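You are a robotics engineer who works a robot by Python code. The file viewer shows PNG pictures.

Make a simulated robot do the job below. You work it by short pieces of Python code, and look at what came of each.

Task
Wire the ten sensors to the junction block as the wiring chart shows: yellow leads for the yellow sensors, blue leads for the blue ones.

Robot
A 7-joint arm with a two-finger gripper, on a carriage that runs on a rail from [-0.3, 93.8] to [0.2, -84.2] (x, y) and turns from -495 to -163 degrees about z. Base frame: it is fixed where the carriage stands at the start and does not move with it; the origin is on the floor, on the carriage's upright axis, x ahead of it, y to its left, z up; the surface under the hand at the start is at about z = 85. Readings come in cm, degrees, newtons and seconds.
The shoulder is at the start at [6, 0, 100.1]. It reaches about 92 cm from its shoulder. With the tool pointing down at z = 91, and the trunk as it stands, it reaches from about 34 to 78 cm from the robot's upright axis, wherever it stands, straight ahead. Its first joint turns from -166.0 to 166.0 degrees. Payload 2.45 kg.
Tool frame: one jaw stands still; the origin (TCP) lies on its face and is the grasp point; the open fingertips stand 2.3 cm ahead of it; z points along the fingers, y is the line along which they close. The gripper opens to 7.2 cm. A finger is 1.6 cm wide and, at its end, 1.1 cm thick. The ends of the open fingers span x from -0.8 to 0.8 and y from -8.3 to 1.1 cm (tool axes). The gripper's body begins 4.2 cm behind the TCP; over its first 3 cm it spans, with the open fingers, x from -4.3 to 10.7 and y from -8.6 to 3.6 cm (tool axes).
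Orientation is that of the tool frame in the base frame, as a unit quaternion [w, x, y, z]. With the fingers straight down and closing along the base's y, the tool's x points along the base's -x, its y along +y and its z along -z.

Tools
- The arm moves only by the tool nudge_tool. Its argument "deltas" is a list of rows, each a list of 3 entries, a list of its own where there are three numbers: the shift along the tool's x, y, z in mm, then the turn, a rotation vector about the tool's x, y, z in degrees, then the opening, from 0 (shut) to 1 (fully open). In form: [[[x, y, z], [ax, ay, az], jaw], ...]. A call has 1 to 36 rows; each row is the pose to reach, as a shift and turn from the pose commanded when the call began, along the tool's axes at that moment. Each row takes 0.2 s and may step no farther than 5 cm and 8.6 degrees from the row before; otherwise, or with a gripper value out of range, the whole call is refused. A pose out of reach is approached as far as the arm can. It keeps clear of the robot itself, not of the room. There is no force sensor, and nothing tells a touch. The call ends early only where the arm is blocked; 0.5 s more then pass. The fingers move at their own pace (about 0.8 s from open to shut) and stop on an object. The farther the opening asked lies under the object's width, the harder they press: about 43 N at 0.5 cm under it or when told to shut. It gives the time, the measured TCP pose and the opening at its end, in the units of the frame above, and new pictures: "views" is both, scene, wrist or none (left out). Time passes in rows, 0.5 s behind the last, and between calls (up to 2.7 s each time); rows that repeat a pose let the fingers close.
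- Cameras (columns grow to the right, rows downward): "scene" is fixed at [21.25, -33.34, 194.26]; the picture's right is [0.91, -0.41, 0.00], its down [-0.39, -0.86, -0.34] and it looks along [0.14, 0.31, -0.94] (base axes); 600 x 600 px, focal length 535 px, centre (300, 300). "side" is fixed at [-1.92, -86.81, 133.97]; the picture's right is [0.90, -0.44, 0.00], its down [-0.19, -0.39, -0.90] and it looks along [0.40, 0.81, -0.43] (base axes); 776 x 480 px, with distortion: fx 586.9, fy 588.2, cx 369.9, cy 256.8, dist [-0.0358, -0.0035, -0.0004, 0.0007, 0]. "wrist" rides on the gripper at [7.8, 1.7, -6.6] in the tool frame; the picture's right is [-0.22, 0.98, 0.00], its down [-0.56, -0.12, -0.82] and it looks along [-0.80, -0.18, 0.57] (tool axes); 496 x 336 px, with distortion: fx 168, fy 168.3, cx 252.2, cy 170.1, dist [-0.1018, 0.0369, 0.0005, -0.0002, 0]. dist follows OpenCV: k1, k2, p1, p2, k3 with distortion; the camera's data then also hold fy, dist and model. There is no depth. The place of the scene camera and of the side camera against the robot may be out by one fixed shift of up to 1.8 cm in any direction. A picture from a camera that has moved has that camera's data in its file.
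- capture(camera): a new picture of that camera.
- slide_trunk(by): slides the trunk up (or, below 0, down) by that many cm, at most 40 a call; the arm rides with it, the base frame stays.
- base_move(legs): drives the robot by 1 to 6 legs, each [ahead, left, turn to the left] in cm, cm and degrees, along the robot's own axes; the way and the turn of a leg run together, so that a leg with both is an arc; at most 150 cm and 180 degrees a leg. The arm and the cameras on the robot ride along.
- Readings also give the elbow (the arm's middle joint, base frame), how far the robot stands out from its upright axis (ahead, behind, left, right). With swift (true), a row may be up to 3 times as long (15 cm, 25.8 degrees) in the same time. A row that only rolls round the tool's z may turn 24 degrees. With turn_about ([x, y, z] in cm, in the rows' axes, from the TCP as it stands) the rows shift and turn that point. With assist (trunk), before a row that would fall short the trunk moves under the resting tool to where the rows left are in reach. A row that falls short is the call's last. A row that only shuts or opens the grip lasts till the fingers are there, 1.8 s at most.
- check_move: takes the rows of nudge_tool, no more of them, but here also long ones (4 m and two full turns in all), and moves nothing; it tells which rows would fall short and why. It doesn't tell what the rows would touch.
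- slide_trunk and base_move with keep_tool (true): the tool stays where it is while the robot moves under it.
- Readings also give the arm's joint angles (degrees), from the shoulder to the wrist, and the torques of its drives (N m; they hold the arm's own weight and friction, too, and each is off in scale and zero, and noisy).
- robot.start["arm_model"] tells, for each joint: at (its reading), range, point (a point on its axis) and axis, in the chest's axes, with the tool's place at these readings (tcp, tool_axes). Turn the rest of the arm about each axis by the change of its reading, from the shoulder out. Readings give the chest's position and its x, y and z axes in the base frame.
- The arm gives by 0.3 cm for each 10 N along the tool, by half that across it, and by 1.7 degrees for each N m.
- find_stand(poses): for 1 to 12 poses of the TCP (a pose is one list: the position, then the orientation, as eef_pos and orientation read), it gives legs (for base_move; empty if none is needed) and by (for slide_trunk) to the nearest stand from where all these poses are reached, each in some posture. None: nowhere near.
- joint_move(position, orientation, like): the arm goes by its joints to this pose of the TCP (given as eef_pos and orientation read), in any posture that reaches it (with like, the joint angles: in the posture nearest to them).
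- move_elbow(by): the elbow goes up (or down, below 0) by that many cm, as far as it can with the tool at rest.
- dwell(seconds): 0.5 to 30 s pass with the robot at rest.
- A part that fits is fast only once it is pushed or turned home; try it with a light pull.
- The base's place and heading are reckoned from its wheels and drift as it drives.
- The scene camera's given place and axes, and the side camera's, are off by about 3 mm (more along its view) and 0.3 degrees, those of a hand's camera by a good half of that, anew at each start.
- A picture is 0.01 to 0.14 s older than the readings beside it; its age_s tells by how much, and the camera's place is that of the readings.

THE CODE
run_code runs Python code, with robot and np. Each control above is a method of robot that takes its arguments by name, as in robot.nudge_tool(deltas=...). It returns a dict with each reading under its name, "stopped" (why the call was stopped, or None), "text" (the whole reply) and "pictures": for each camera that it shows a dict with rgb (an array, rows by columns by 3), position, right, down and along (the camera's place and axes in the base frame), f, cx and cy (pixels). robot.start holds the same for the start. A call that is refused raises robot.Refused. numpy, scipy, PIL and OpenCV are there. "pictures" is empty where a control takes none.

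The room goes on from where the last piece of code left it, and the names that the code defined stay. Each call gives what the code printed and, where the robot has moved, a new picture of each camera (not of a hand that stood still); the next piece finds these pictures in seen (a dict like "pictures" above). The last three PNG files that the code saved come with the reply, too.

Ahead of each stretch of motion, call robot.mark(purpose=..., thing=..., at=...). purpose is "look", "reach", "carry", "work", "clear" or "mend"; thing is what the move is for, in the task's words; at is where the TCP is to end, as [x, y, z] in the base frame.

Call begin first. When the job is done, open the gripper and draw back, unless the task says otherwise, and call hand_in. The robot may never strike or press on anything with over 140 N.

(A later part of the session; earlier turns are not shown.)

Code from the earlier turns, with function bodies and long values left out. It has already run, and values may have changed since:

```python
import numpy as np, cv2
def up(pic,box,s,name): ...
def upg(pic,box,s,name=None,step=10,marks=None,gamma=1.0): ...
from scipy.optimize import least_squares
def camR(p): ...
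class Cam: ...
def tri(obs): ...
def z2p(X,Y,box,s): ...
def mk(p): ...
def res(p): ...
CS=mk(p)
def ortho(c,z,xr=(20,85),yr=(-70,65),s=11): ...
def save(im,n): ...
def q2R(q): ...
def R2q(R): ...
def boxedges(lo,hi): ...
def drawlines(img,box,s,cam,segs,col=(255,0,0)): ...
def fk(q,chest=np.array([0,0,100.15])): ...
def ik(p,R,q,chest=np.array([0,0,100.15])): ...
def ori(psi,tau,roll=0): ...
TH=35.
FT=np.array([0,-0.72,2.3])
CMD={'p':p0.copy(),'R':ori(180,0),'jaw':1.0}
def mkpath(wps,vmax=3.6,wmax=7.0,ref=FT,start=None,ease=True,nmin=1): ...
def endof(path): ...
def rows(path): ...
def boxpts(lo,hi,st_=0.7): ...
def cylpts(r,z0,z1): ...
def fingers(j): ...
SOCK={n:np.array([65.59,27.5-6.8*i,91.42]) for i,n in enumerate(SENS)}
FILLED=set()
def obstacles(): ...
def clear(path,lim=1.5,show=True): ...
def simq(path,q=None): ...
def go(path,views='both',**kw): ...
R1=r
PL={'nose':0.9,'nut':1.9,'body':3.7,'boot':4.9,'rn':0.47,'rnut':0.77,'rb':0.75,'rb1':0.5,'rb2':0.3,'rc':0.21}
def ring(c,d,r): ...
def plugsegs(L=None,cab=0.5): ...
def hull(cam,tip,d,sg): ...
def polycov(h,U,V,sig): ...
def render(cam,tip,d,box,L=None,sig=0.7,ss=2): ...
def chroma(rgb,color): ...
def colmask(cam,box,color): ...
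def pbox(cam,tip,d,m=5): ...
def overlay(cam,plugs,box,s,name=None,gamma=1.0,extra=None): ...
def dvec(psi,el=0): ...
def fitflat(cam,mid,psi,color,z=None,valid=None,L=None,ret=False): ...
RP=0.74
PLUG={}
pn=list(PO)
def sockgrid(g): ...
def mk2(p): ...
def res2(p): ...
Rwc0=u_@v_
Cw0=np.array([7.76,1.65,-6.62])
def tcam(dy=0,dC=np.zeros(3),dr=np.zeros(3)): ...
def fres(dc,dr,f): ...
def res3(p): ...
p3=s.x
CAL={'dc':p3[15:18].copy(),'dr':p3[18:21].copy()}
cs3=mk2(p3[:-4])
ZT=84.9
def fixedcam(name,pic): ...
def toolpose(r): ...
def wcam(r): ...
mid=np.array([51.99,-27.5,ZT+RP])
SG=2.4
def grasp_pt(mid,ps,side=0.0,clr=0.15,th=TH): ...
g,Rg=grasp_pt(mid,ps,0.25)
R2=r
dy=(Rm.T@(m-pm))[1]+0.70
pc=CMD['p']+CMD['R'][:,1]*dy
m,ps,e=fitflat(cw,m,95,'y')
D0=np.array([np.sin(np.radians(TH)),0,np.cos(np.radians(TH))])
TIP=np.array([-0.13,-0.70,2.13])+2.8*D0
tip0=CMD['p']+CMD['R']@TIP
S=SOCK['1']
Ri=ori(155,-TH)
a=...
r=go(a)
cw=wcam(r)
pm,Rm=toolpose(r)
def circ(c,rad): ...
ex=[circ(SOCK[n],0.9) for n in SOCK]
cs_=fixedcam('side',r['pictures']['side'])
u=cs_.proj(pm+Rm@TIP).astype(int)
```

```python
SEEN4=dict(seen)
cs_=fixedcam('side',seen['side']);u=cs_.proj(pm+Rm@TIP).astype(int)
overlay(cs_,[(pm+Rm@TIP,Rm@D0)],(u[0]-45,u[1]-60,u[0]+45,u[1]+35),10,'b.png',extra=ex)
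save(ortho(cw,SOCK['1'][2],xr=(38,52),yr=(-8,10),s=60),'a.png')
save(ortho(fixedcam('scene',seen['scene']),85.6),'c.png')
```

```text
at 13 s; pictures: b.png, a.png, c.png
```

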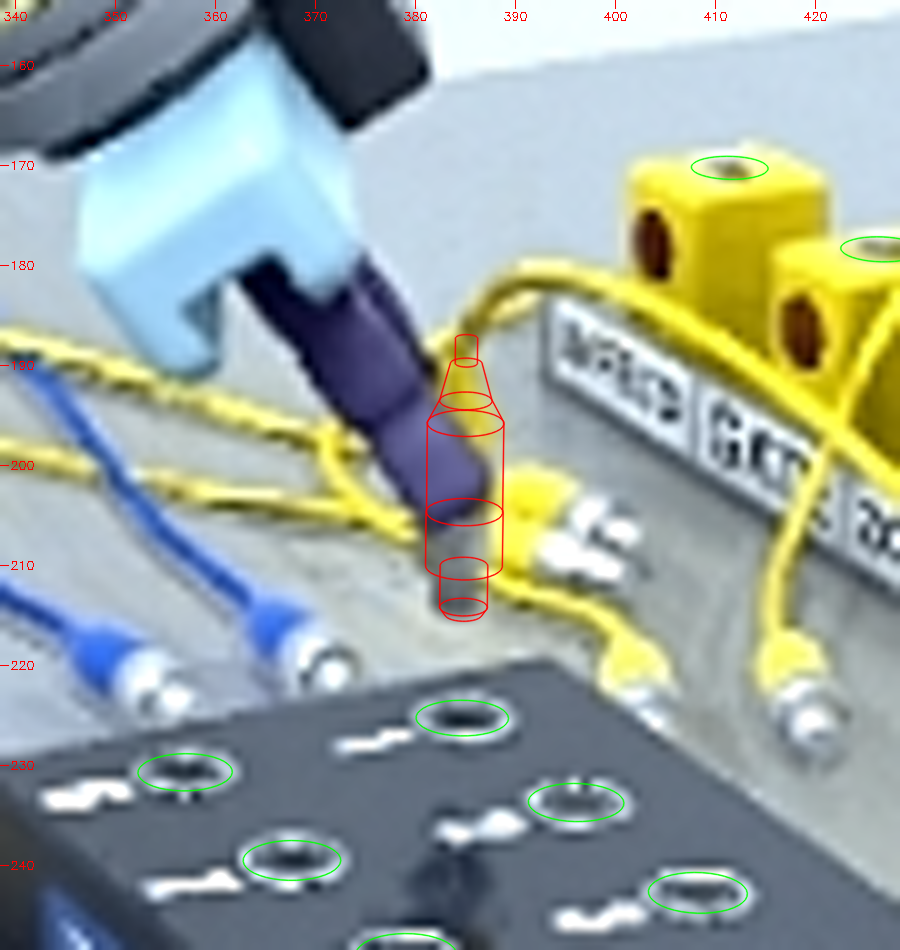

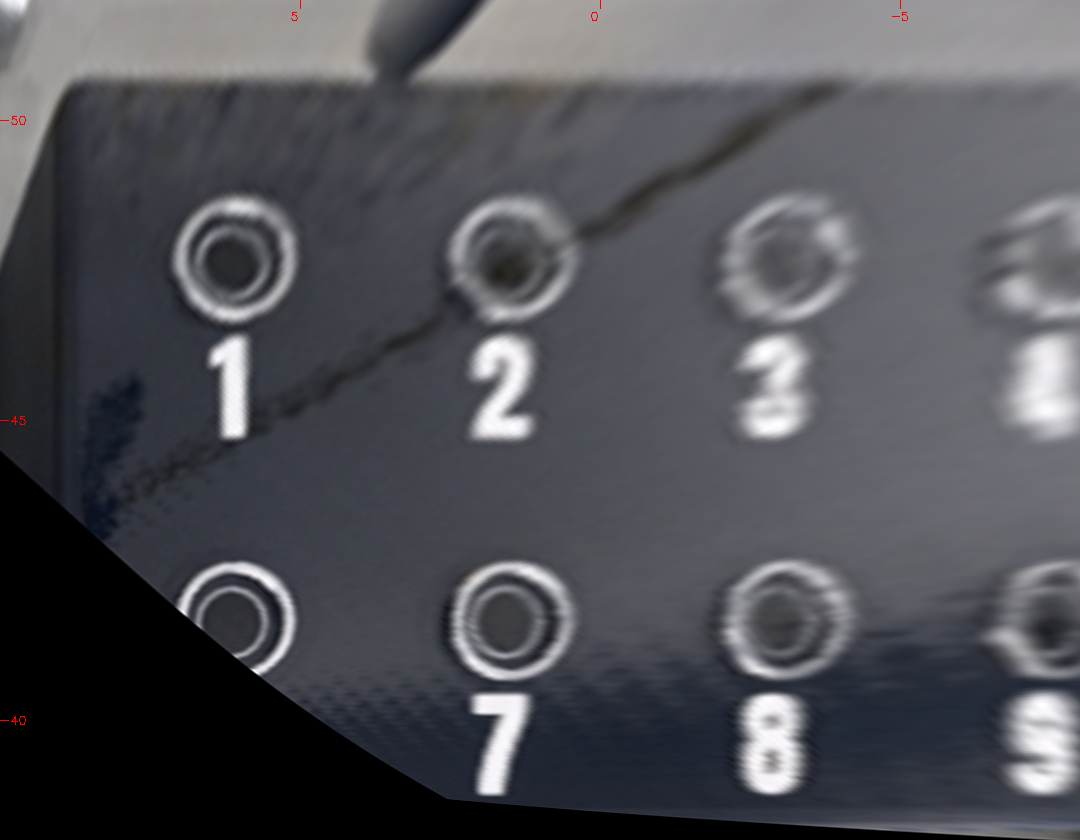

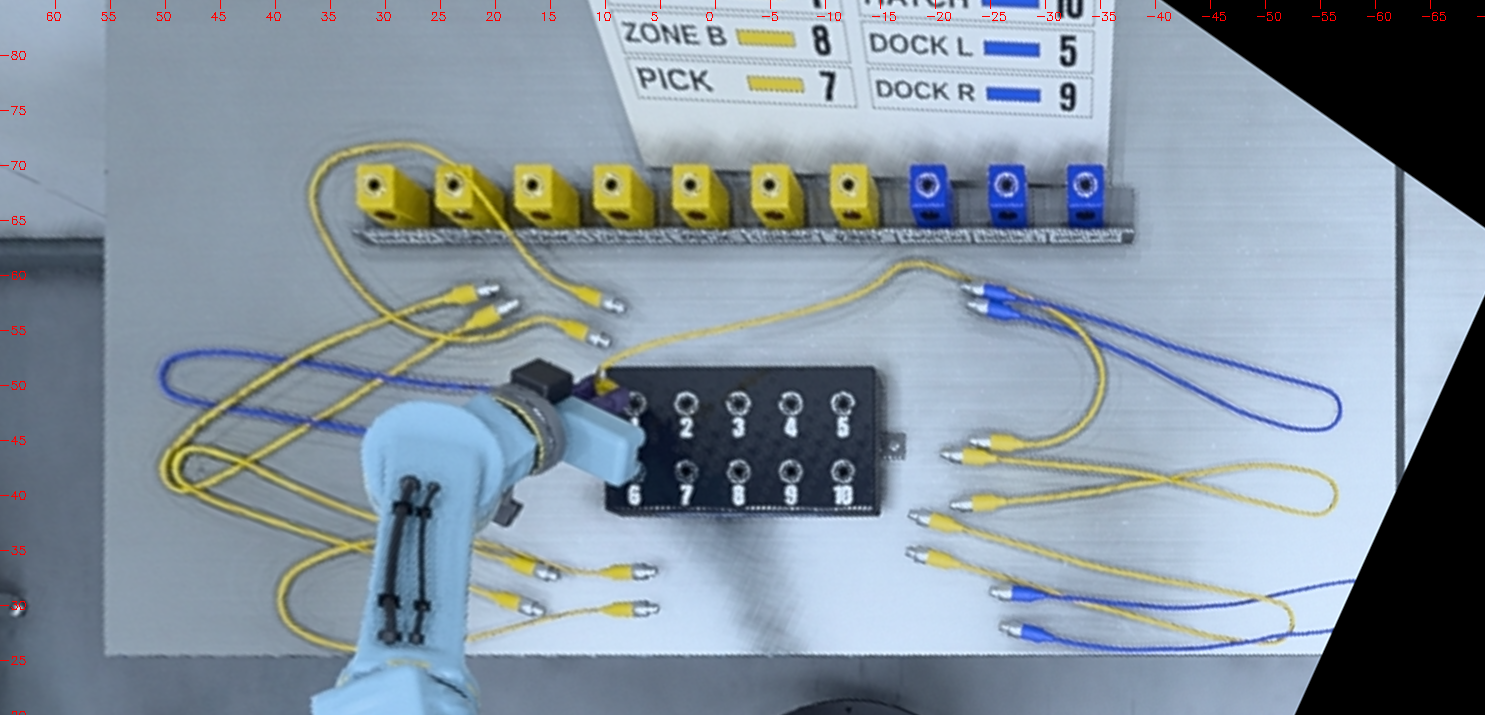

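```python
def fitring(cam,c,color=None,r0=0.94,w=0.2,show=False):
    c=np.array(c,float);H,W=cam.rgb.shape[:2]
    for it in range(2):
        uv=cam.proj(circ(c,1.45));lo=np.maximum(np.floor(uv.min(0)).astype(int)-2,0);hi=np.minimum(np.ceil(uv.max(0)).astype(int)+3,[W,H])
        if (hi-lo).min()<4:return None
        ss=3;U,V=np.meshgrid((np.arange((hi[0]-lo[0])*ss)+0.5)/ss-0.5+lo[0],(np.arange((hi[1]-lo[1])*ss)+0.5)/ss-0.5+lo[1])
        Pw=cam.onz(np.stack([U,V],-1),c[2])[...,:2]
        im=cam.rgb[lo[1]:hi[1],lo[0]:hi[0]].astype(float);im=im[...,2] if color=='y' else (im[...,0] if color=='b' else im.mean(-1))
        dn=lambda a,sig:cv2.GaussianBlur(cv2.resize(a,(im.shape[1],im.shape[0]),interpolation=cv2.INTER_AREA),(0,0),sig)
        rr=dn(np.linalg.norm(Pw-c[:2],axis=-1),0.3);m=rr<(1.35 if it==0 else 1.25)
        def rs(x):
            r_=np.linalg.norm(Pw-x[:2],axis=-1);sm=lambda t:1/(1+np.exp(-np.clip(t/0.03,-30,30)))
            B=[dn(sm(r_-x[2]+w/2)*sm(x[2]+w/2-r_),0.7),dn(sm(r_-0.5)*sm(0.63-r_),0.7),dn(sm(0.5-r_),0.7),np.ones_like(im)]
            A=np.stack([b[m] for b in B],1);k=np.linalg.lstsq(A,im[m],rcond=None)[0]
            return np.r_[A@k-im[m],(x[2]-r0)*300]
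        best=np.array([c[0],c[1],r0])
        if it==0:
            cand=[np.array([c[0]+a,c[1]+b,r0]) for a in(-.3,-.15,0,.15,.3) for b in (-.3,-.15,0,.15,.3)];best=min(cand,key=lambda x:(rs(x)**2).sum())
        s=least_squares(rs,best,diff_step=None,x_scale=0.1,loss='soft_l1',f_scale=15);c[:2]=s.x[:2]
    return c,s.x[2],np.sqrt(np.mean(s.fun**2))
for n in ['1','2','3','4','7','8','9']:
    c,rad,e=fitring(cw,SOCK[n]+np.array([0.15,-0.1,0]));print(n,c,c-SOCK[n],round(rad,3),round(e,1))
print('tip',pm+Rm@TIP, cw.C)
```

```text
1 [47.695  6.078 88.661] [ 0.182 -0.157  0.   ] 0.908 18.2
2 [47.704  1.459 88.661] [ 0.179 -0.166  0.   ] 0.908 15.9
3 [47.7   -3.153 88.661] [ 0.163 -0.168  0.   ] 0.903 12.4
4 [47.728 -7.797 88.661] [ 0.178 -0.202  0.   ] 0.912 18.1
7 [41.656  1.474 88.661] [ 0.102 -0.135  0.   ] 0.904 24.2
8 [41.679 -3.117 88.661] [ 0.112 -0.116  0.   ] 0.905 21.9
9 [41.701 -7.652 88.661] [ 0.122 -0.041  0.   ] 0.895 25.2
tip [47.531  6.268 90.808] [38.375 13.203 96.25 ]
at 13 s; pictures: none, as the robot has not moved
```

```python
def tipcmd(): return CMD['p']+CMD['R']@TIP
t0=tipcmd();t1=t0+np.array([0.09,-0.11,-(90.808-88.695)])
a=mkpath([(t1+np.array([0,0,0.7]),Ri,0),(t1+np.array([0,0,-0.25]),Ri,0)],ref=TIP,vmax=0.8);clear(a,0.8)
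r=go(a);R5=r;cw=wcam(r);pm,Rm=toolpose(r)
for n in ['1','2','3','7','8']:
    o=fitring(cw,SOCK[n]+np.array([0.15,-0.1,0.034]))
    if o:print(n,o[0],round(o[1],3),round(o[2],1))
print('tip',pm+Rm@TIP, cw.C)
overlay(cw,[(pm+Rm@TIP,Rm@D0)],(190,70,290,180),9,'a.png',gamma=0.7)
upg(cw.rgb,(190,70,290,180),9,'b.png',gamma=0.7)
```

```text
rows 5 near: {}
t 14.3 pos [46.8   7.37 92.99] err [0.105 0.05  0.022] rot [0.12 0.07 0.1 ] gap 1.33 q [-51.7, 4.6, -33.0, 127.5, -54.4, 35.0, 71.5] tq [-0.34, -7.69, -1.71, -5.93, -0.36, -0.35, 0.33] chest 86.18 
1 [47.76   6.047 88.695] 0.943 20.8
2 [47.757  1.351 88.695] 0.912 18.3
3 [47.803 -3.405 88.695] 0.93 18.2
7 [41.673  1.364 88.695] 0.914 23.7
8 [41.703 -3.256 88.695] 0.91 27.1
tip [47.691  6.149 88.559] [38.547 13.102 94.   ]
at 14 s; pictures: scene, wrist, side, a.png, b.png
```

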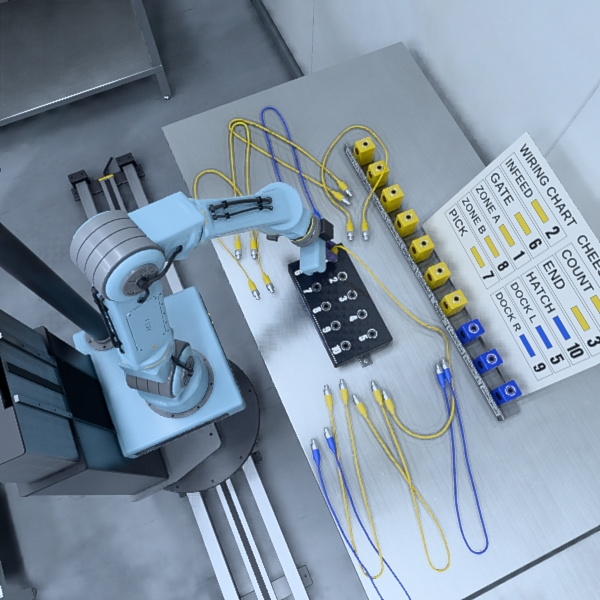

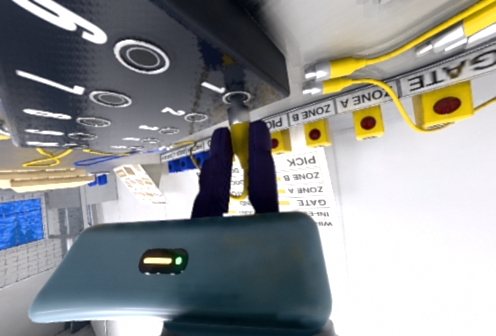

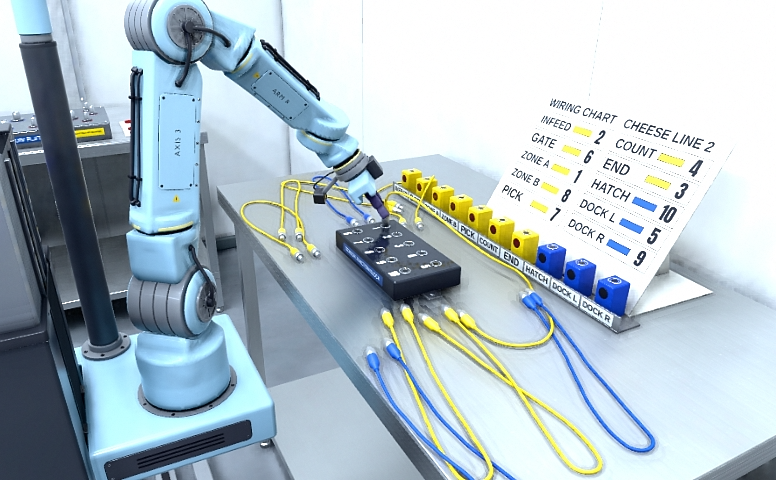

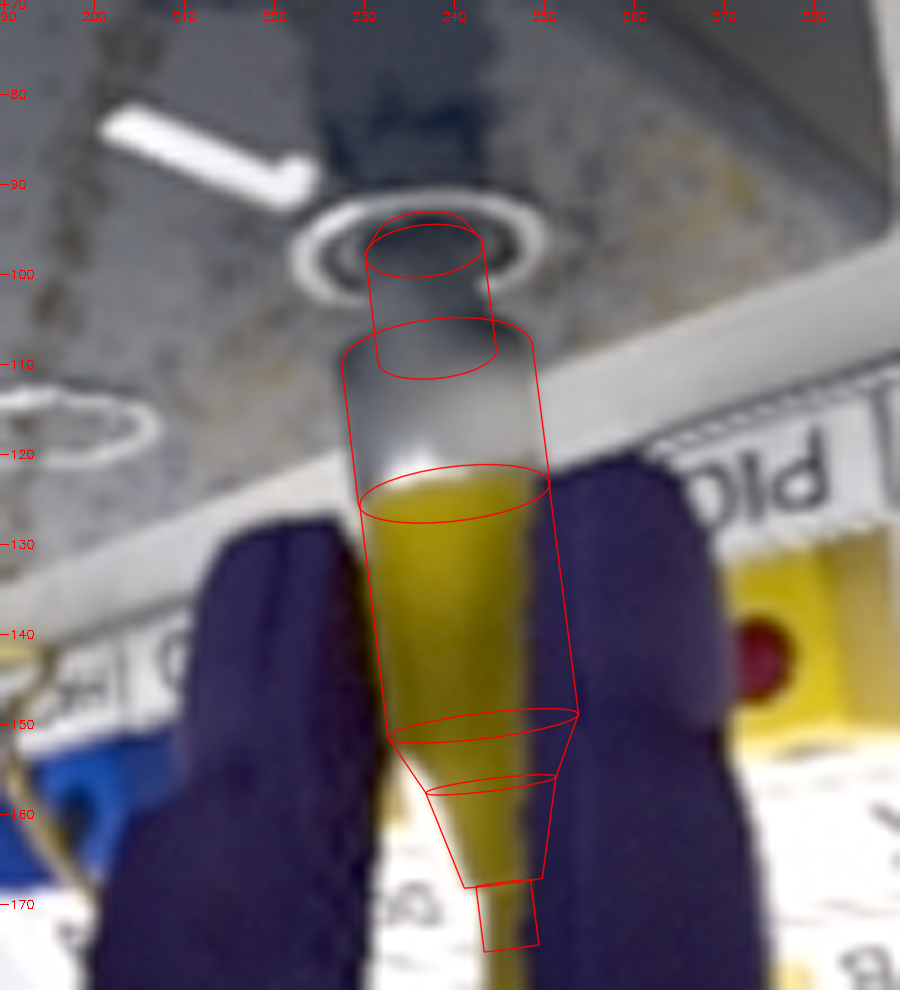

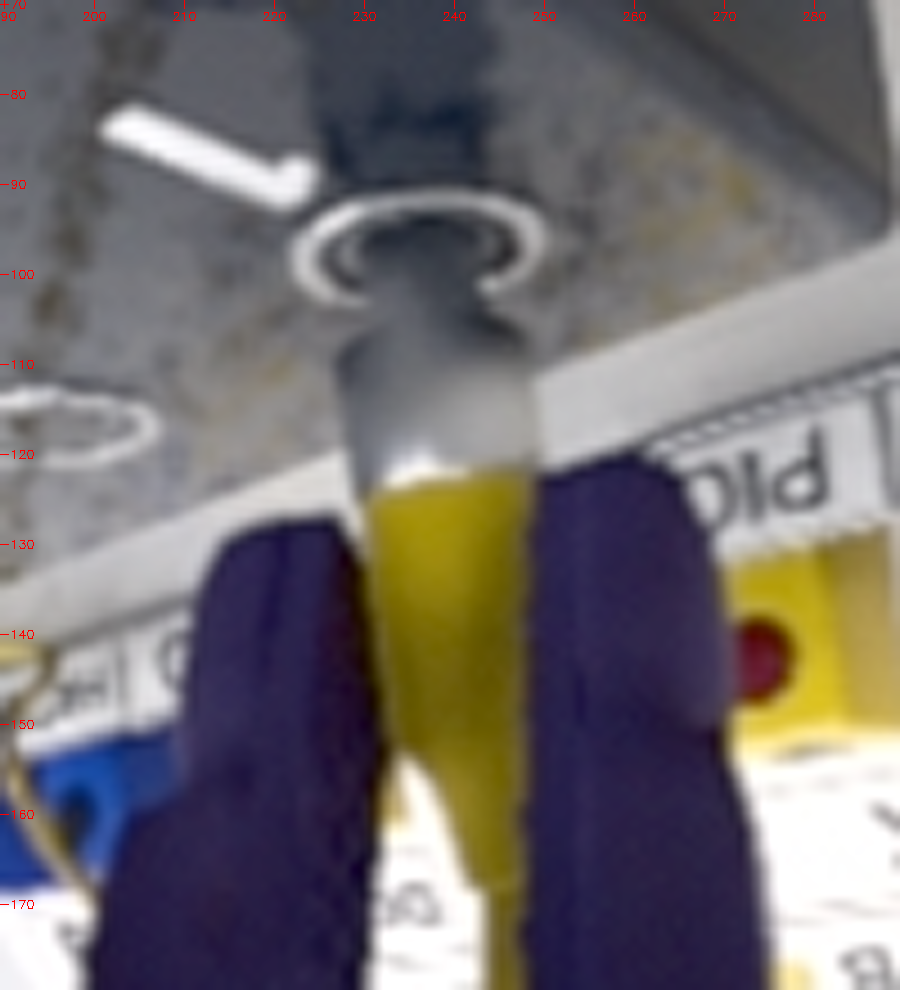

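```python
robot.mark(purpose='work',thing='yellow lead, push plug home in port 1',at=[float(v) for v in CMD['p']-np.array([0,0,1.0])])
pz=CMD['p'].copy()
r=go([(pz-np.array([0,0,d]),Ri,0) for d in (0.3,0.6,0.85,1.0)]);R6=r;cw=wcam(r);pm,Rm=toolpose(r)
print('tip',pm+Rm@TIP, cw.C)
a_=overlay(cw,[(pm+Rm@TIP,Rm@D0)],(200,80,280,180),8,gamma=0.7);b_=upg(cw.rgb,(200,80,280,180),8,gamma=0.7);save(np.hstack([a_,b_]),'a.png')
```

```text
t 15.5 pos [46.71  7.3  92.24] err [ 0.015 -0.02   0.272] rot [-0.07 -0.29  0.04] gap 1.33 q [-51.9, 5.4, -33.3, 128.4, -56.1, 33.4, 74.5] tq [-0.38, -5.67, -1.34, -2.72, 0.31, -0.1, 0.34] chest 86.17 
tip [47.67   6.147 87.79 ] [38.482 13.11  93.142]
at 15 s; pictures: scene, wrist, side, a.png
```

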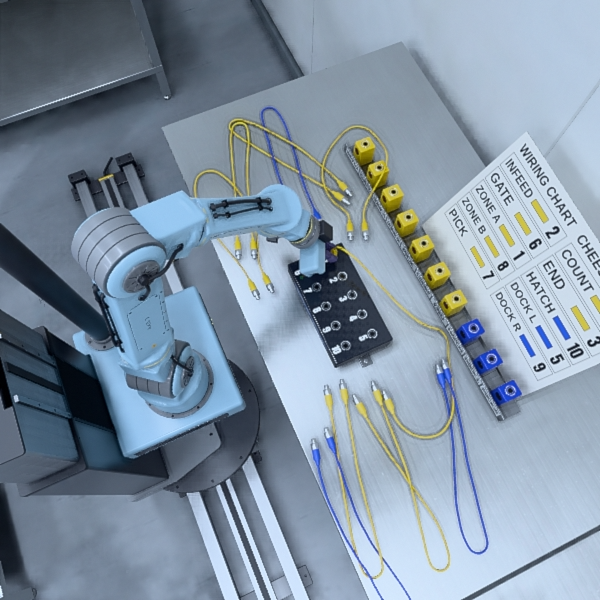

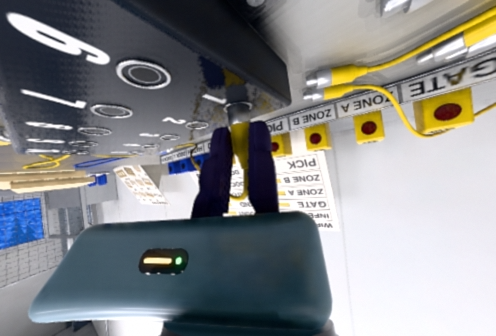

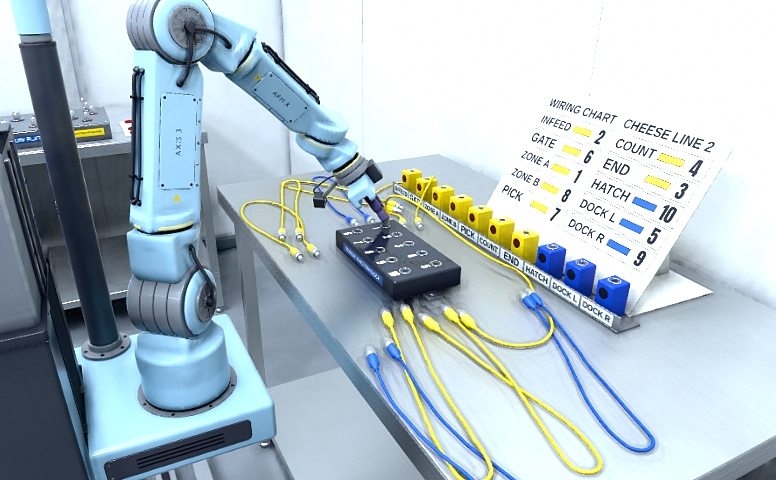

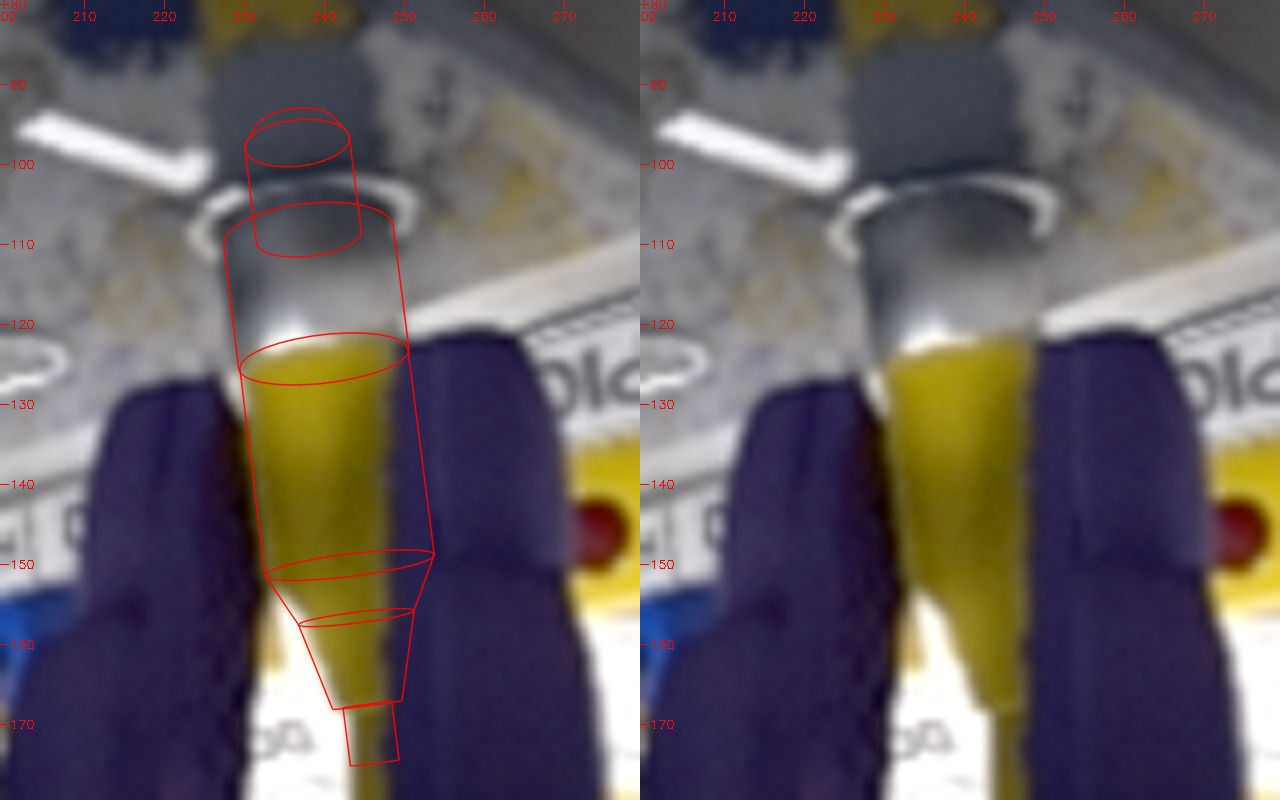

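```python
def shot(r,box=(205,85,275,175),s=7):
    cw=wcam(r);pm,Rm=toolpose(r);print('   tip',pm+Rm@TIP,'camz',cw.C[2].round(3));return upg(cw.rgb,box,s,gamma=0.7)
ims=[upg(cw.rgb,(205,85,275,175),7,gamma=0.7)]
r=go([(pz-np.array([0,0,d]),Ri,0) for d in (1.2,1.35)]);R7=r;ims.append(shot(r))
robot.mark(purpose='work',thing='yellow lead, light pull at port 1',at=[float(v) for v in pz-np.array([0,0,0.6])])
r=go([(pz-np.array([0,0,d]),Ri,0) for d in (0.95,0.6)]);R8=r;ims.append(shot(r))
save(np.hstack(ims),'a.png')
```

```text
t 16.0 pos [46.78  7.23 92.17] err [ 0.085 -0.09   0.552] rot [-0.09 -0.4   0.05] gap 1.33 q [-51.9, 5.5, -33.4, 128.6, -56.5, 33.0, 75.2] tq [-1.12, -4.06, -1.21, -0.11, 0.64, -0.04, 0.39] chest 86.19 
   tip [47.697  6.131 87.676] camz 93.017
t 16.7 pos [46.82  7.21 92.19] err [ 0.125 -0.11  -0.178] rot [0.11 0.04 0.07] gap 1.33 q [-51.5, 5.4, -33.1, 128.4, -55.1, 33.4, 73.5] tq [0.06, -9.33, -0.97, -8.07, -0.55, -0.41, 0.28] chest 86.13 
   tip [47.679  6.052 87.735] camz 93.183
at 17 s; pictures: scene, wrist, side, a.png
```

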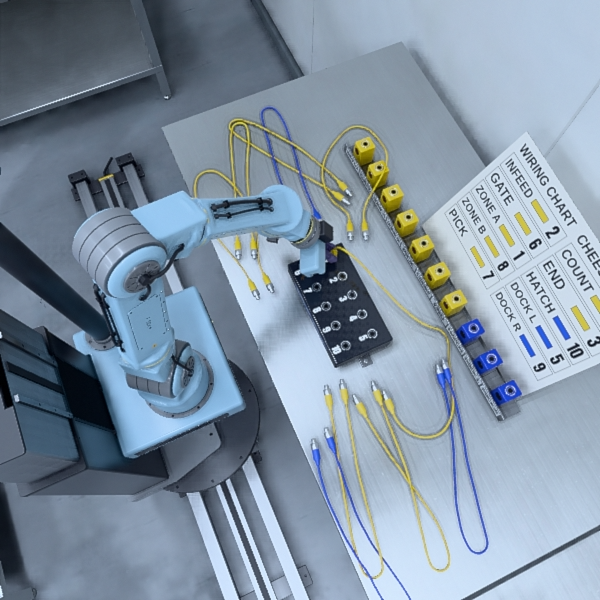

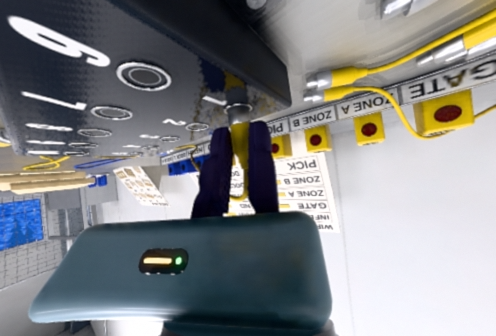

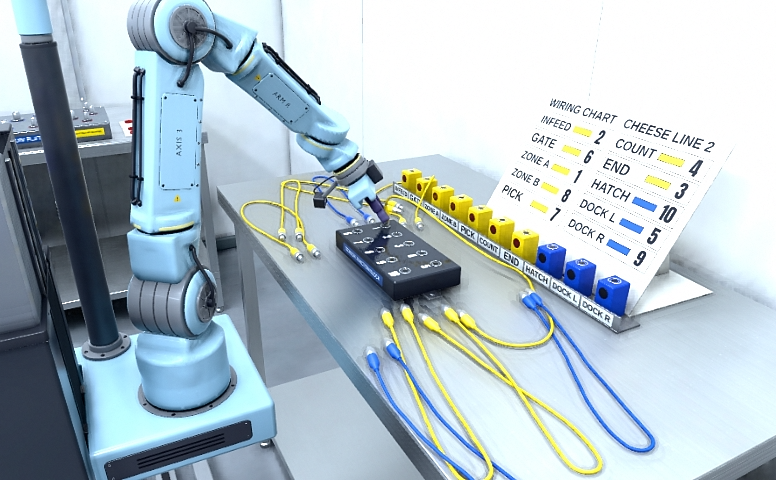

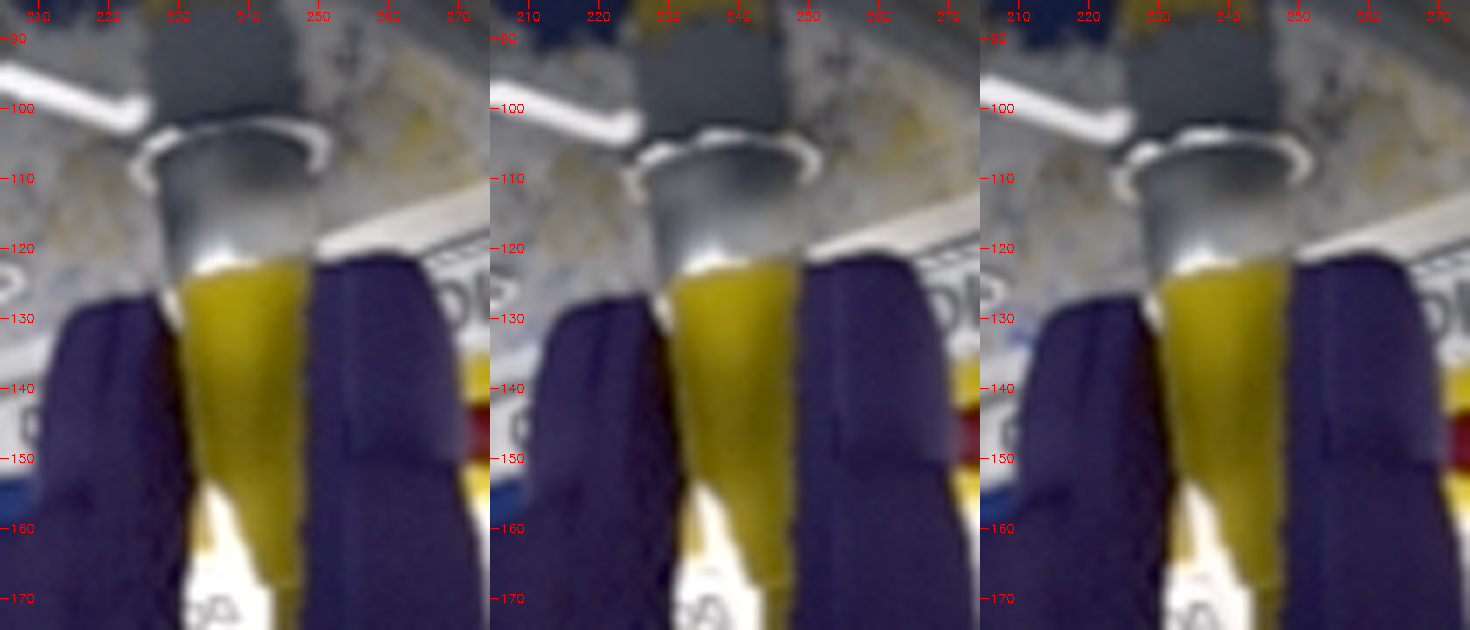

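```python
FILLED.add('1')
csn=fixedcam('scene',seen['scene'])
m,ps,e=fitflat(csn,(44.8,-26.2),88,'y');print(m,ps,e)
JO=0.33
def release_path(back=3.5):
    p_,R_=CMD['p'],CMD['R'];y=R_[:,1]
    return [(p_+np.array([0,0,-0.15])+0.05*y,R_,0.24),(p_+np.array([0,0,-0.15])+0.25*y,R_,0.3),(p_+np.array([0,0,-0.15])+0.35*y,R_,0.3)]
rel=release_path();e0=endof(rel);f0=e0['p']+e0['R']@FT
g,Rg=grasp_pt(m,ps,0.3);pre=g-3.5*dvec(ps)+np.array([0,0,3.5])
a=mkpath([(f0-3.0*e0['R'][:,2]+np.array([0,0,0.8]),e0['R'],0.3),((43.5,-3,98),ori(140,-12),JO),((44,-20,95),ori(105,35),JO),(pre,Rg,JO)],start=e0)
clear(rel+a);print(simq(rel+a)[-1]);print(robot.check_move(deltas=rows(rel+a))['text'])
robot.mark(purpose='clear',thing='yellow lead, plug in port 1',at=[float(v) for v in a[2][0]])
r=go(rel,views='none')
robot.mark(purpose='reach',thing='yellow lead, second plug',at=[float(v) for v in g-Rg@FT])
r=go(a);cw=wcam(r);R9=r
upg(cw.rgb,(170,40,310,200),7,'a.png')
```

```text
[ 44.793 -25.781  85.64 ] 86.3197556770245 0.24809513457416565
rows 23 near: {('fing', 'block'): (1.08, 2), ('fing', 'plug_1'): (-0.22, 0)}
[ 30.83   45.734 -33.952  78.431 -14.371 151.879 -38.565]
every row is in reach
t 17.5 pos [46.71  7.65 92.37] err [-0.133  0.013  0.152] rot [0.11 0.04 0.07] gap 2.1 q [-51.7, 5.5, -32.8, 128.0, -54.8, 33.7, 73.4] tq [0.21, -8.14, -1.88, -7.12, -0.36, -0.27, 0.25] chest 86.17 
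t 22.0 pos [ 45.42 -30.87  90.67] err [-0.071 -0.05   0.145] rot [-0.06 -0.08 -0.02] gap 2.33 q [33.2, 44.6, -29.6, 78.5, -12.8, 147.7, -33.5] tq [-0.44, -20.95, -4.53, -6.1, 0.37, 0.33, 0.5] chest 86.16
at 22 s; pictures: scene, wrist, side, a.png
```

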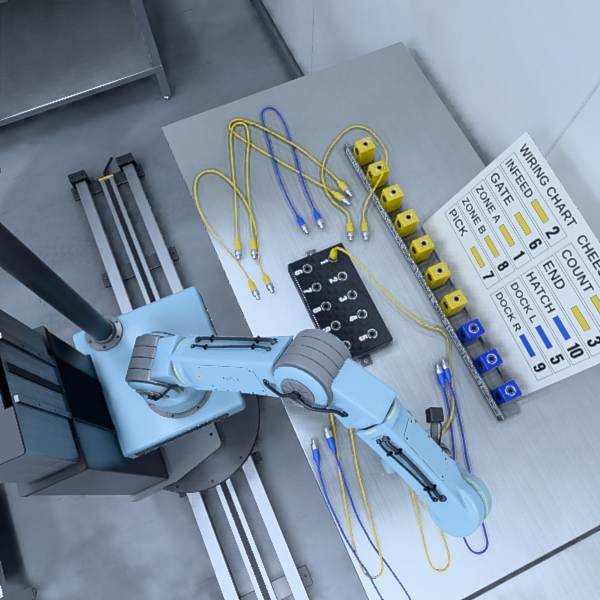

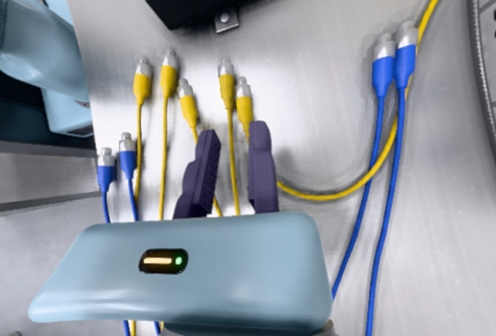

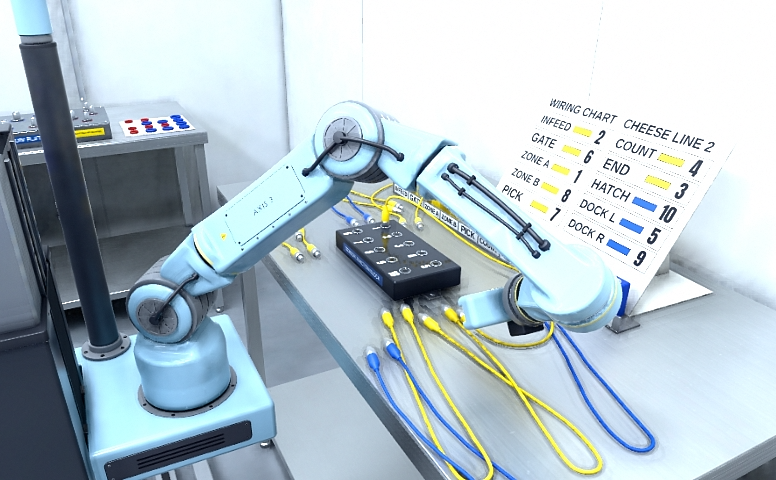

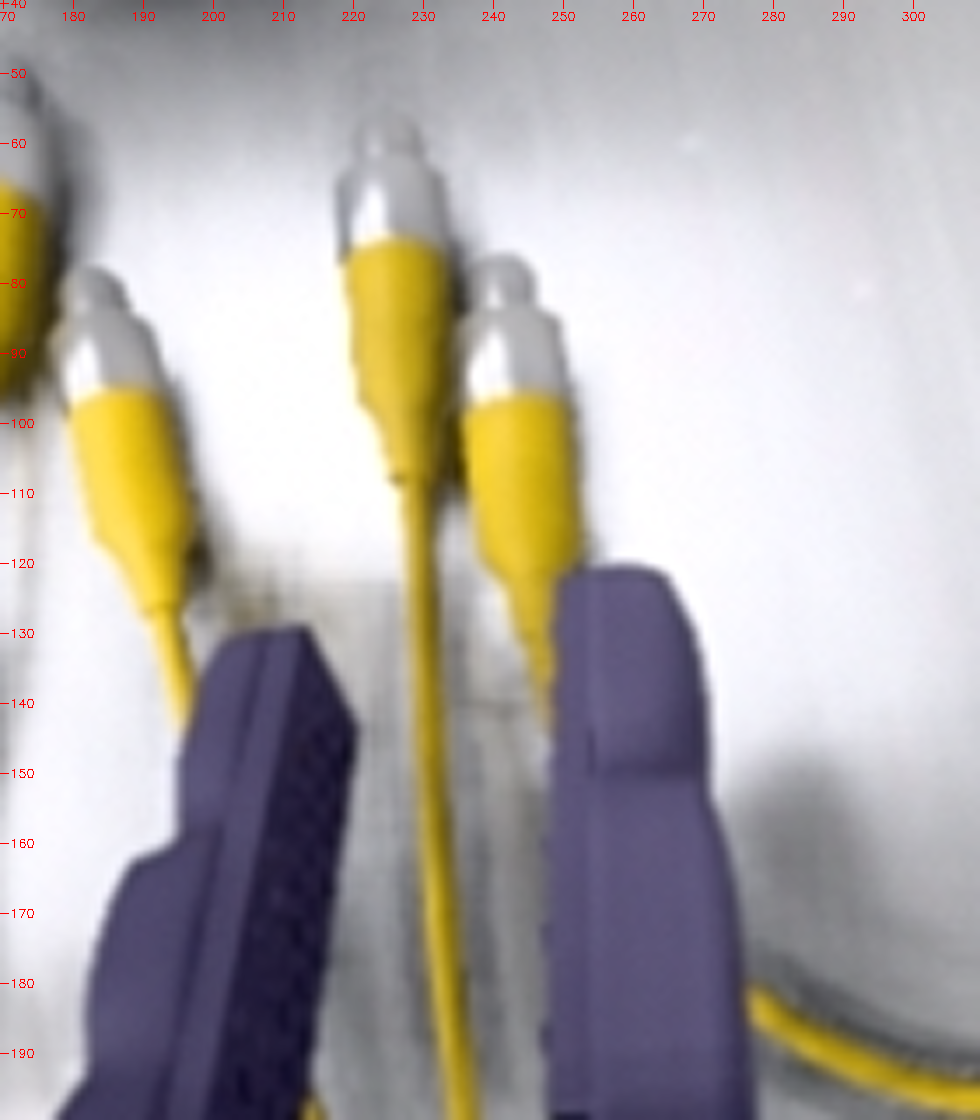

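```python
save(ortho(cw,85.4,xr=(36,64),yr=(-42,-16),s=36),'a.png')
def fingmask(cam,r):
    pm,Rm=toolpose(r);g=r['finger_gap'];im=np.ones(cam.rgb.shape[:2],np.uint8)
    for lo,hi in [((-.78,-0.06,-4.2),(.78,1.5,2.28)),((-.78,-g-1.5,-4.2),(.78,-g+0.0,2.28)),((-2.1,-8.5,-7.8),(2.1,2.4,-4.2))]:
        h=cv2.convexHull(cam.proj(pm+boxpts(lo,hi,0.5)@Rm.T).astype(np.float32))
        cv2.fillConvexPoly(im,np.round(h).astype(np.int32),0)
    return cv2.erode(im,np.ones((3,3))).astype(float)
vm=fingmask(cw,r);vv=vm.copy();vv[:,:235]=0
m,ps,e=fitflat(cw,cw.onz((244,106),85.64),88,'y',valid=vv);print(m,ps,e)
vv=vm.copy();vv[:,235:]=0
m2,ps2,e=fitflat(cw,cw.onz((227,84),85.64),86,'y',valid=vv);print(m2,ps2,e)
overlay(cw,[(m+2.8*dvec(ps),dvec(ps)),(m2+2.8*dvec(ps2),dvec(ps2))],(200,50,280,150),8,'b.png')
print(cw.onz(np.array([(229,120),(230.5,140),(232,160),(233.5,180),(235,195)]),85.2))
```

```text
[ 44.752 -25.79   85.64 ] 89.28266350525156 0.1001057992910055
[ 43.553 -23.283  85.64 ] 85.09025295037159 0.1447248001502597
[[ 43.051 -26.512  85.2  ]
 [ 42.839 -28.444  85.2  ]
 [ 42.625 -30.349  85.2  ]
 [ 42.407 -32.242  85.2  ]
 [ 42.276 -33.67   85.2  ]]
at 22 s; pictures: a.png, b.png
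```

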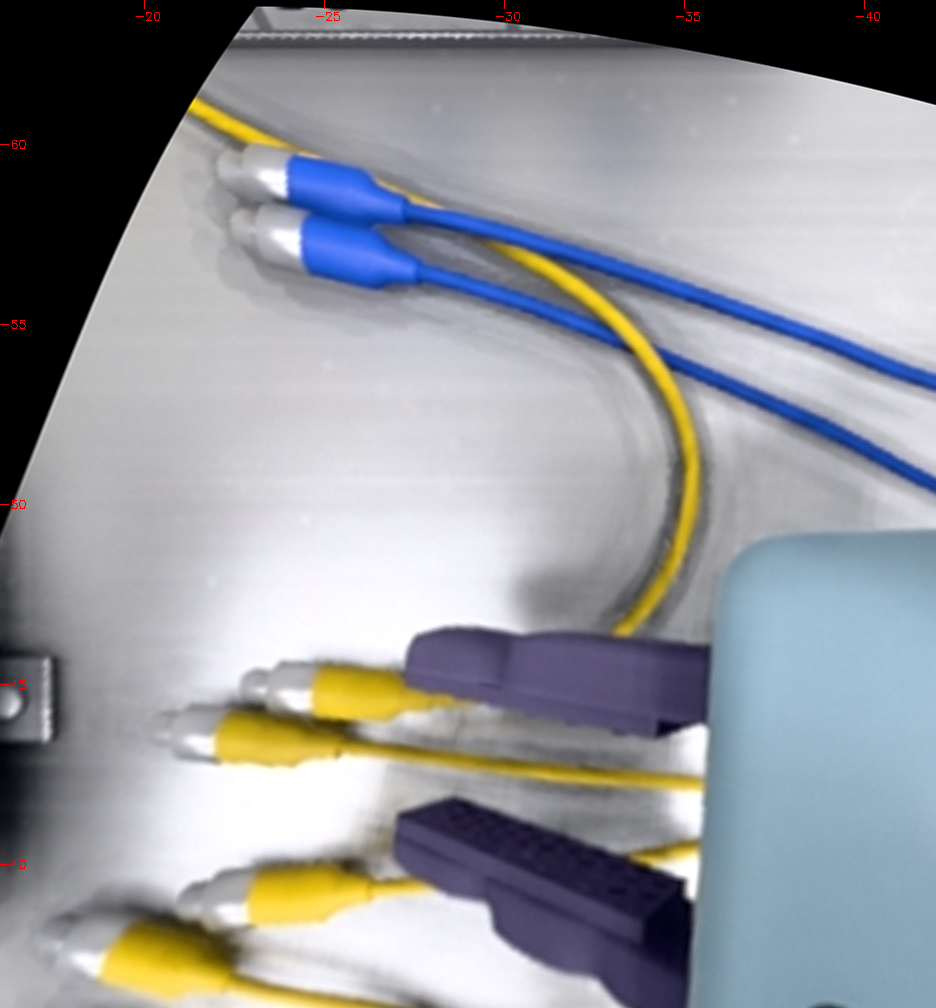

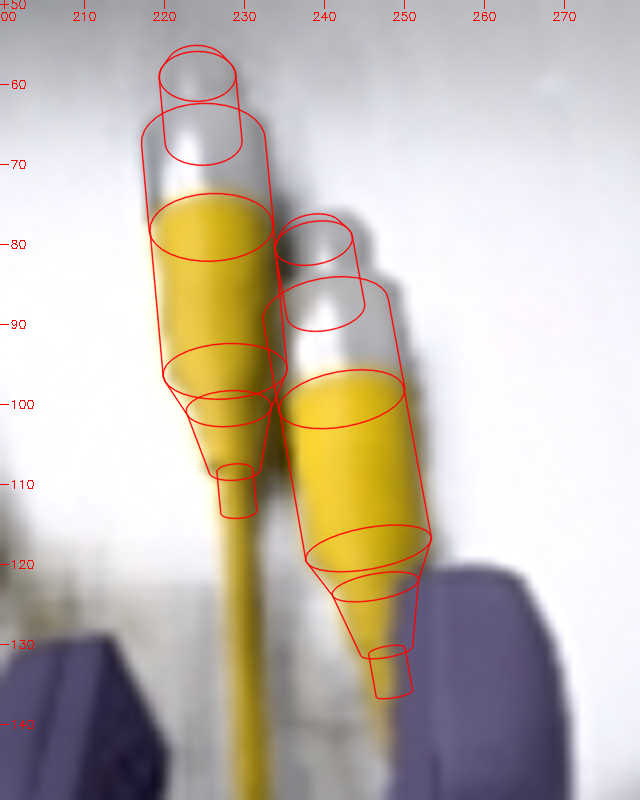

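```python
PL.update(rb=0.70,rnut=0.735)
def colmask(cam,box,color):
    x0,y0,x1,y1=box;a=cam.rgb[y0:y1,x0:x1].astype(float);v=chroma(a,color)/np.sqrt((a.max(-1)+15)/200)
    lo=min(np.percentile(v,25),30);hi=np.percentile(v,93)
    return np.clip((v-lo-0.12*(hi-lo))/(0.68*(hi-lo)+1e-6),0,1)
def fitflat(cam,mid,psi,color,z=None,valid=None,L=None,others=()):
    z=z or ZT+RP;x=np.array([mid[0],mid[1],psi],float)
    for it in range(3):
        d=dvec(x[2]);tip=np.array([x[0],x[1],z])+2.8*d;box=pbox(cam,tip,d);M=colmask(cam,box,color)
        al=render(cam,tip,d,box,L)[1];w=cv2.dilate((al>0.1).astype(np.uint8),np.ones((7,7) if it==0 else (5,5))).astype(float)
        if valid is not None:w*=valid[box[1]:box[3],box[0]:box[2]]
        for t_,d_ in others: w*=render(cam,t_,d_,box)[0]<0.08
        Mb=cv2.GaussianBlur(M,(0,0),1.2) if it==0 else M;x0=x.copy();sc=np.array([1,1,30.])
        def rs(u):
            x=x0+u*sc;d=dvec(x[2]);return ((render(cam,np.array([x[0],x[1],z])+2.8*d,d,box,L,sig=1.4 if it==0 else 0.7)[0]-Mb)*w).ravel()
        u=np.zeros(3)
        for k in range(6):
            f=rs(u);J=np.stack([(rs(u+e)-rs(u-e))/0.05 for e in np.eye(3)*0.025],1);ww=1/np.sqrt(1+(f/0.3)**2)
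            du=-np.linalg.solve((J.T*ww)@J+1e-3*np.eye(3),(J.T*ww)@f);u+=np.clip(du,-.25,.25)
            if np.abs(du).max()<0.004:break
        x=x0+u*sc
    return np.array([x[0],x[1],z]),x[2],np.sqrt((f**2).sum()/max(w.sum(),1))
m,ps,e=fitflat(cw,(44.87,-25.8),85,'y',valid=vm,others=[(m2+2.8*dvec(ps2),dvec(ps2))]);print(m,ps,e)
overlay(cw,[(m+2.8*dvec(ps),dvec(ps))],(200,50,280,150),6,'b.png')
assert abs(m[0]-44.87)<0.12
gap=1.95;J=gap/7.2;g,Rg=grasp_pt(m,ps,0);h=dvec(ps);y=Rg[:,1]
lat=lambda um:y*(um+gap-0.72)
a=mkpath([(g-2.4*h+lat(-0.45)+np.array([0,0,1.3]),Rg,J),(g-2.3*h+lat(-0.45),Rg,J)],vmax=1.6)
a+=mkpath([(g-2.0*h+lat(-1.0),Rg,J),(g+lat(-0.95),Rg,J)],vmax=1.3,start=endof(a));clear(a,0.5)
r=go(a);cw=wcam(r);vm=fingmask(cw,r)
m,ps,e=fitflat(cw,m,ps,'y',valid=vm);pm,Rm=toolpose(r);print(m,ps,e,'in tool',Rm.T@(m-pm),Rm.T@dvec(ps))
overlay(cw,[(m+2.8*dvec(ps),dvec(ps))],(180,50,290,200),6,'a.png')
```

```text
[ 44.752 -25.756  85.64 ] 88.6622901514326 0.09257984202261157
rows 9 near: {('fing', 'table'): (0.15, 4)}
t 24.1 pos [ 45.62 -27.48  87.23] err [-0.097 -0.217  0.205] rot [0.13 0.27 0.11] gap 1.98 q [27.2, 45.4, -33.2, 85.7, -6.0, 139.7, -32.9] tq [-0.66, -18.93, -3.41, -4.13, 0.14, -0.02, 0.33] chest 86.16 
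[ 44.325 -25.465  85.64 ] 94.72712302623157 0.14422222221324865 in tool [-0.138 -1.301  2.574] [ 0.57  -0.103  0.815]
at 24 s; pictures: scene, wrist, side, b.png, a.png
```

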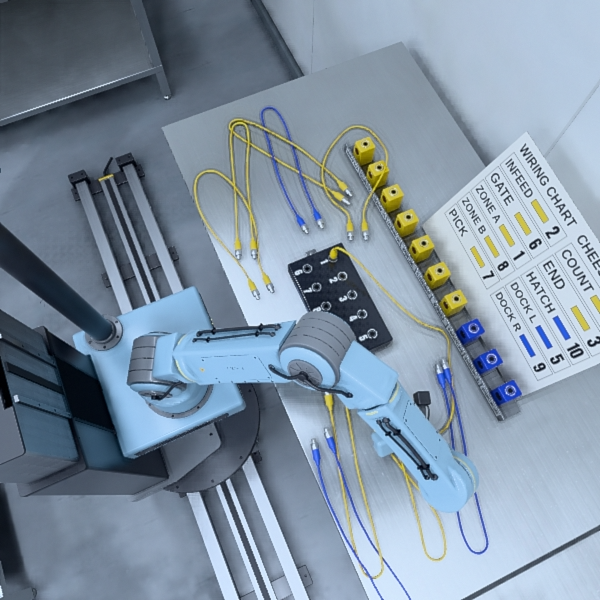

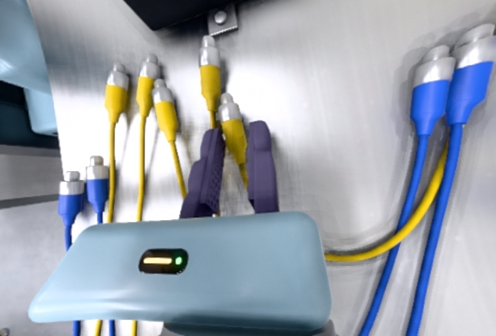

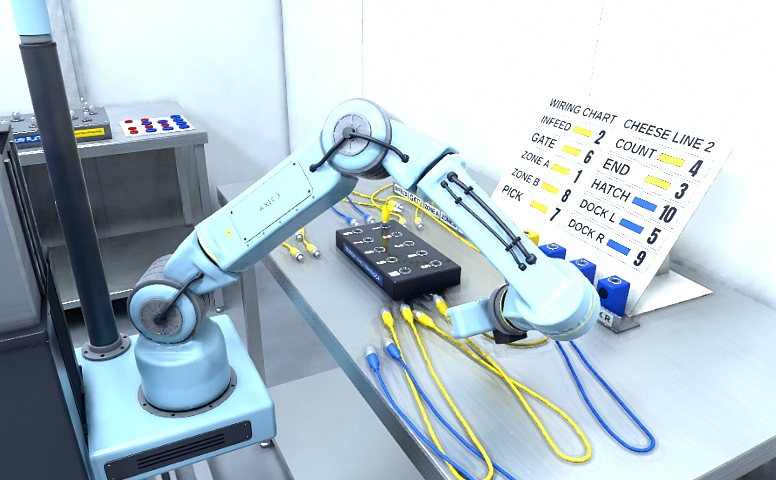

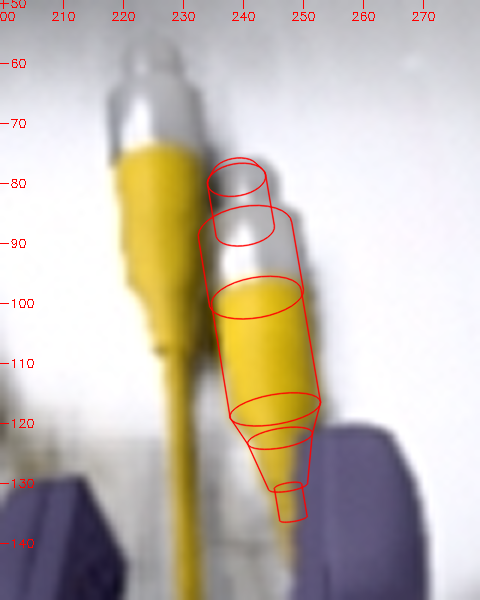

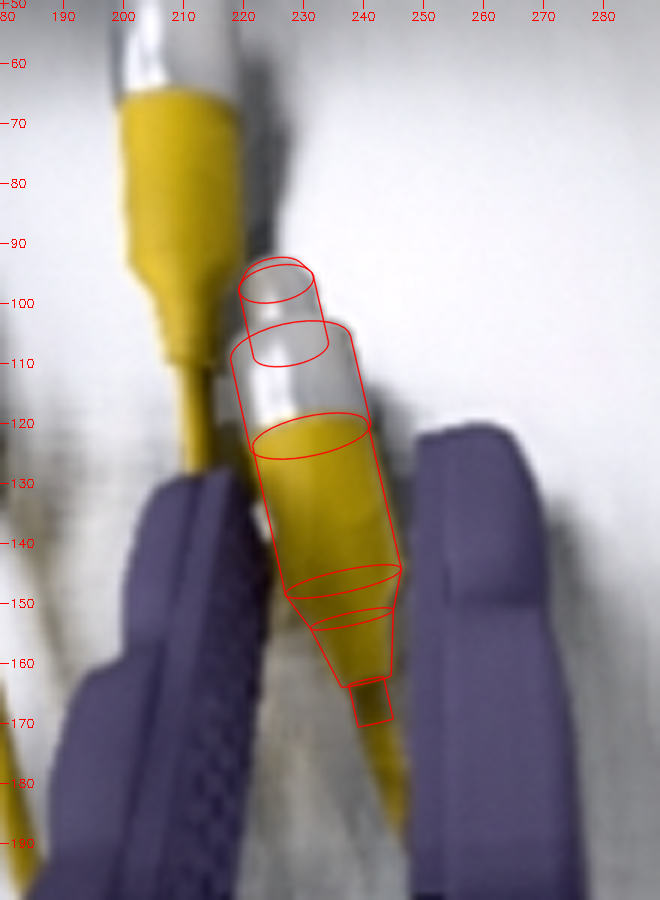

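```python
robot.mark(purpose='mend',thing='yellow lead, second plug: finger off the neighbouring cable',at=[float(v) for v in CMD['p']+0.9*y])
p_=CMD['p'].copy();up_=np.array([0,0,1.])
r=go([(p_+0.45*up_-0.15*h,Rg,J),(p_+0.45*up_+0.45*y,Rg,J),(p_+0.35*up_+0.9*y+0.1*h,Rg,J),(p_+0.95*y+0.15*h,Rg,J)])
cw=wcam(r);vm=fingmask(cw,r)
m,ps,e=fitflat(cw,m+0.9*y,92,'y',valid=vm);pm,Rm=toolpose(r);print(m,ps,e,'in tool',Rm.T@(m-pm),Rm.T@dvec(ps))
overlay(cw,[(m+2.8*dvec(ps),dvec(ps))],(170,50,290,200),6,'a.png')
```

```text
t 25.4 pos [ 46.61 -27.19  87.19] err [-0.061 -0.055  0.165] rot [ 0.2   0.06 -0.  ] gap 1.93 q [26.7, 45.9, -33.0, 84.7, -5.2, 140.0, -32.0] tq [0.24, -18.38, -4.21, -4.72, -0.09, -0.31, 0.34] chest 86.17 
[ 45.317 -25.17   85.64 ] 91.71293245903331 0.09675962059038899 in tool [-0.14  -1.262  2.534] [ 0.571 -0.051  0.819]
at 25 s; pictures: scene, wrist, side, a.png
```

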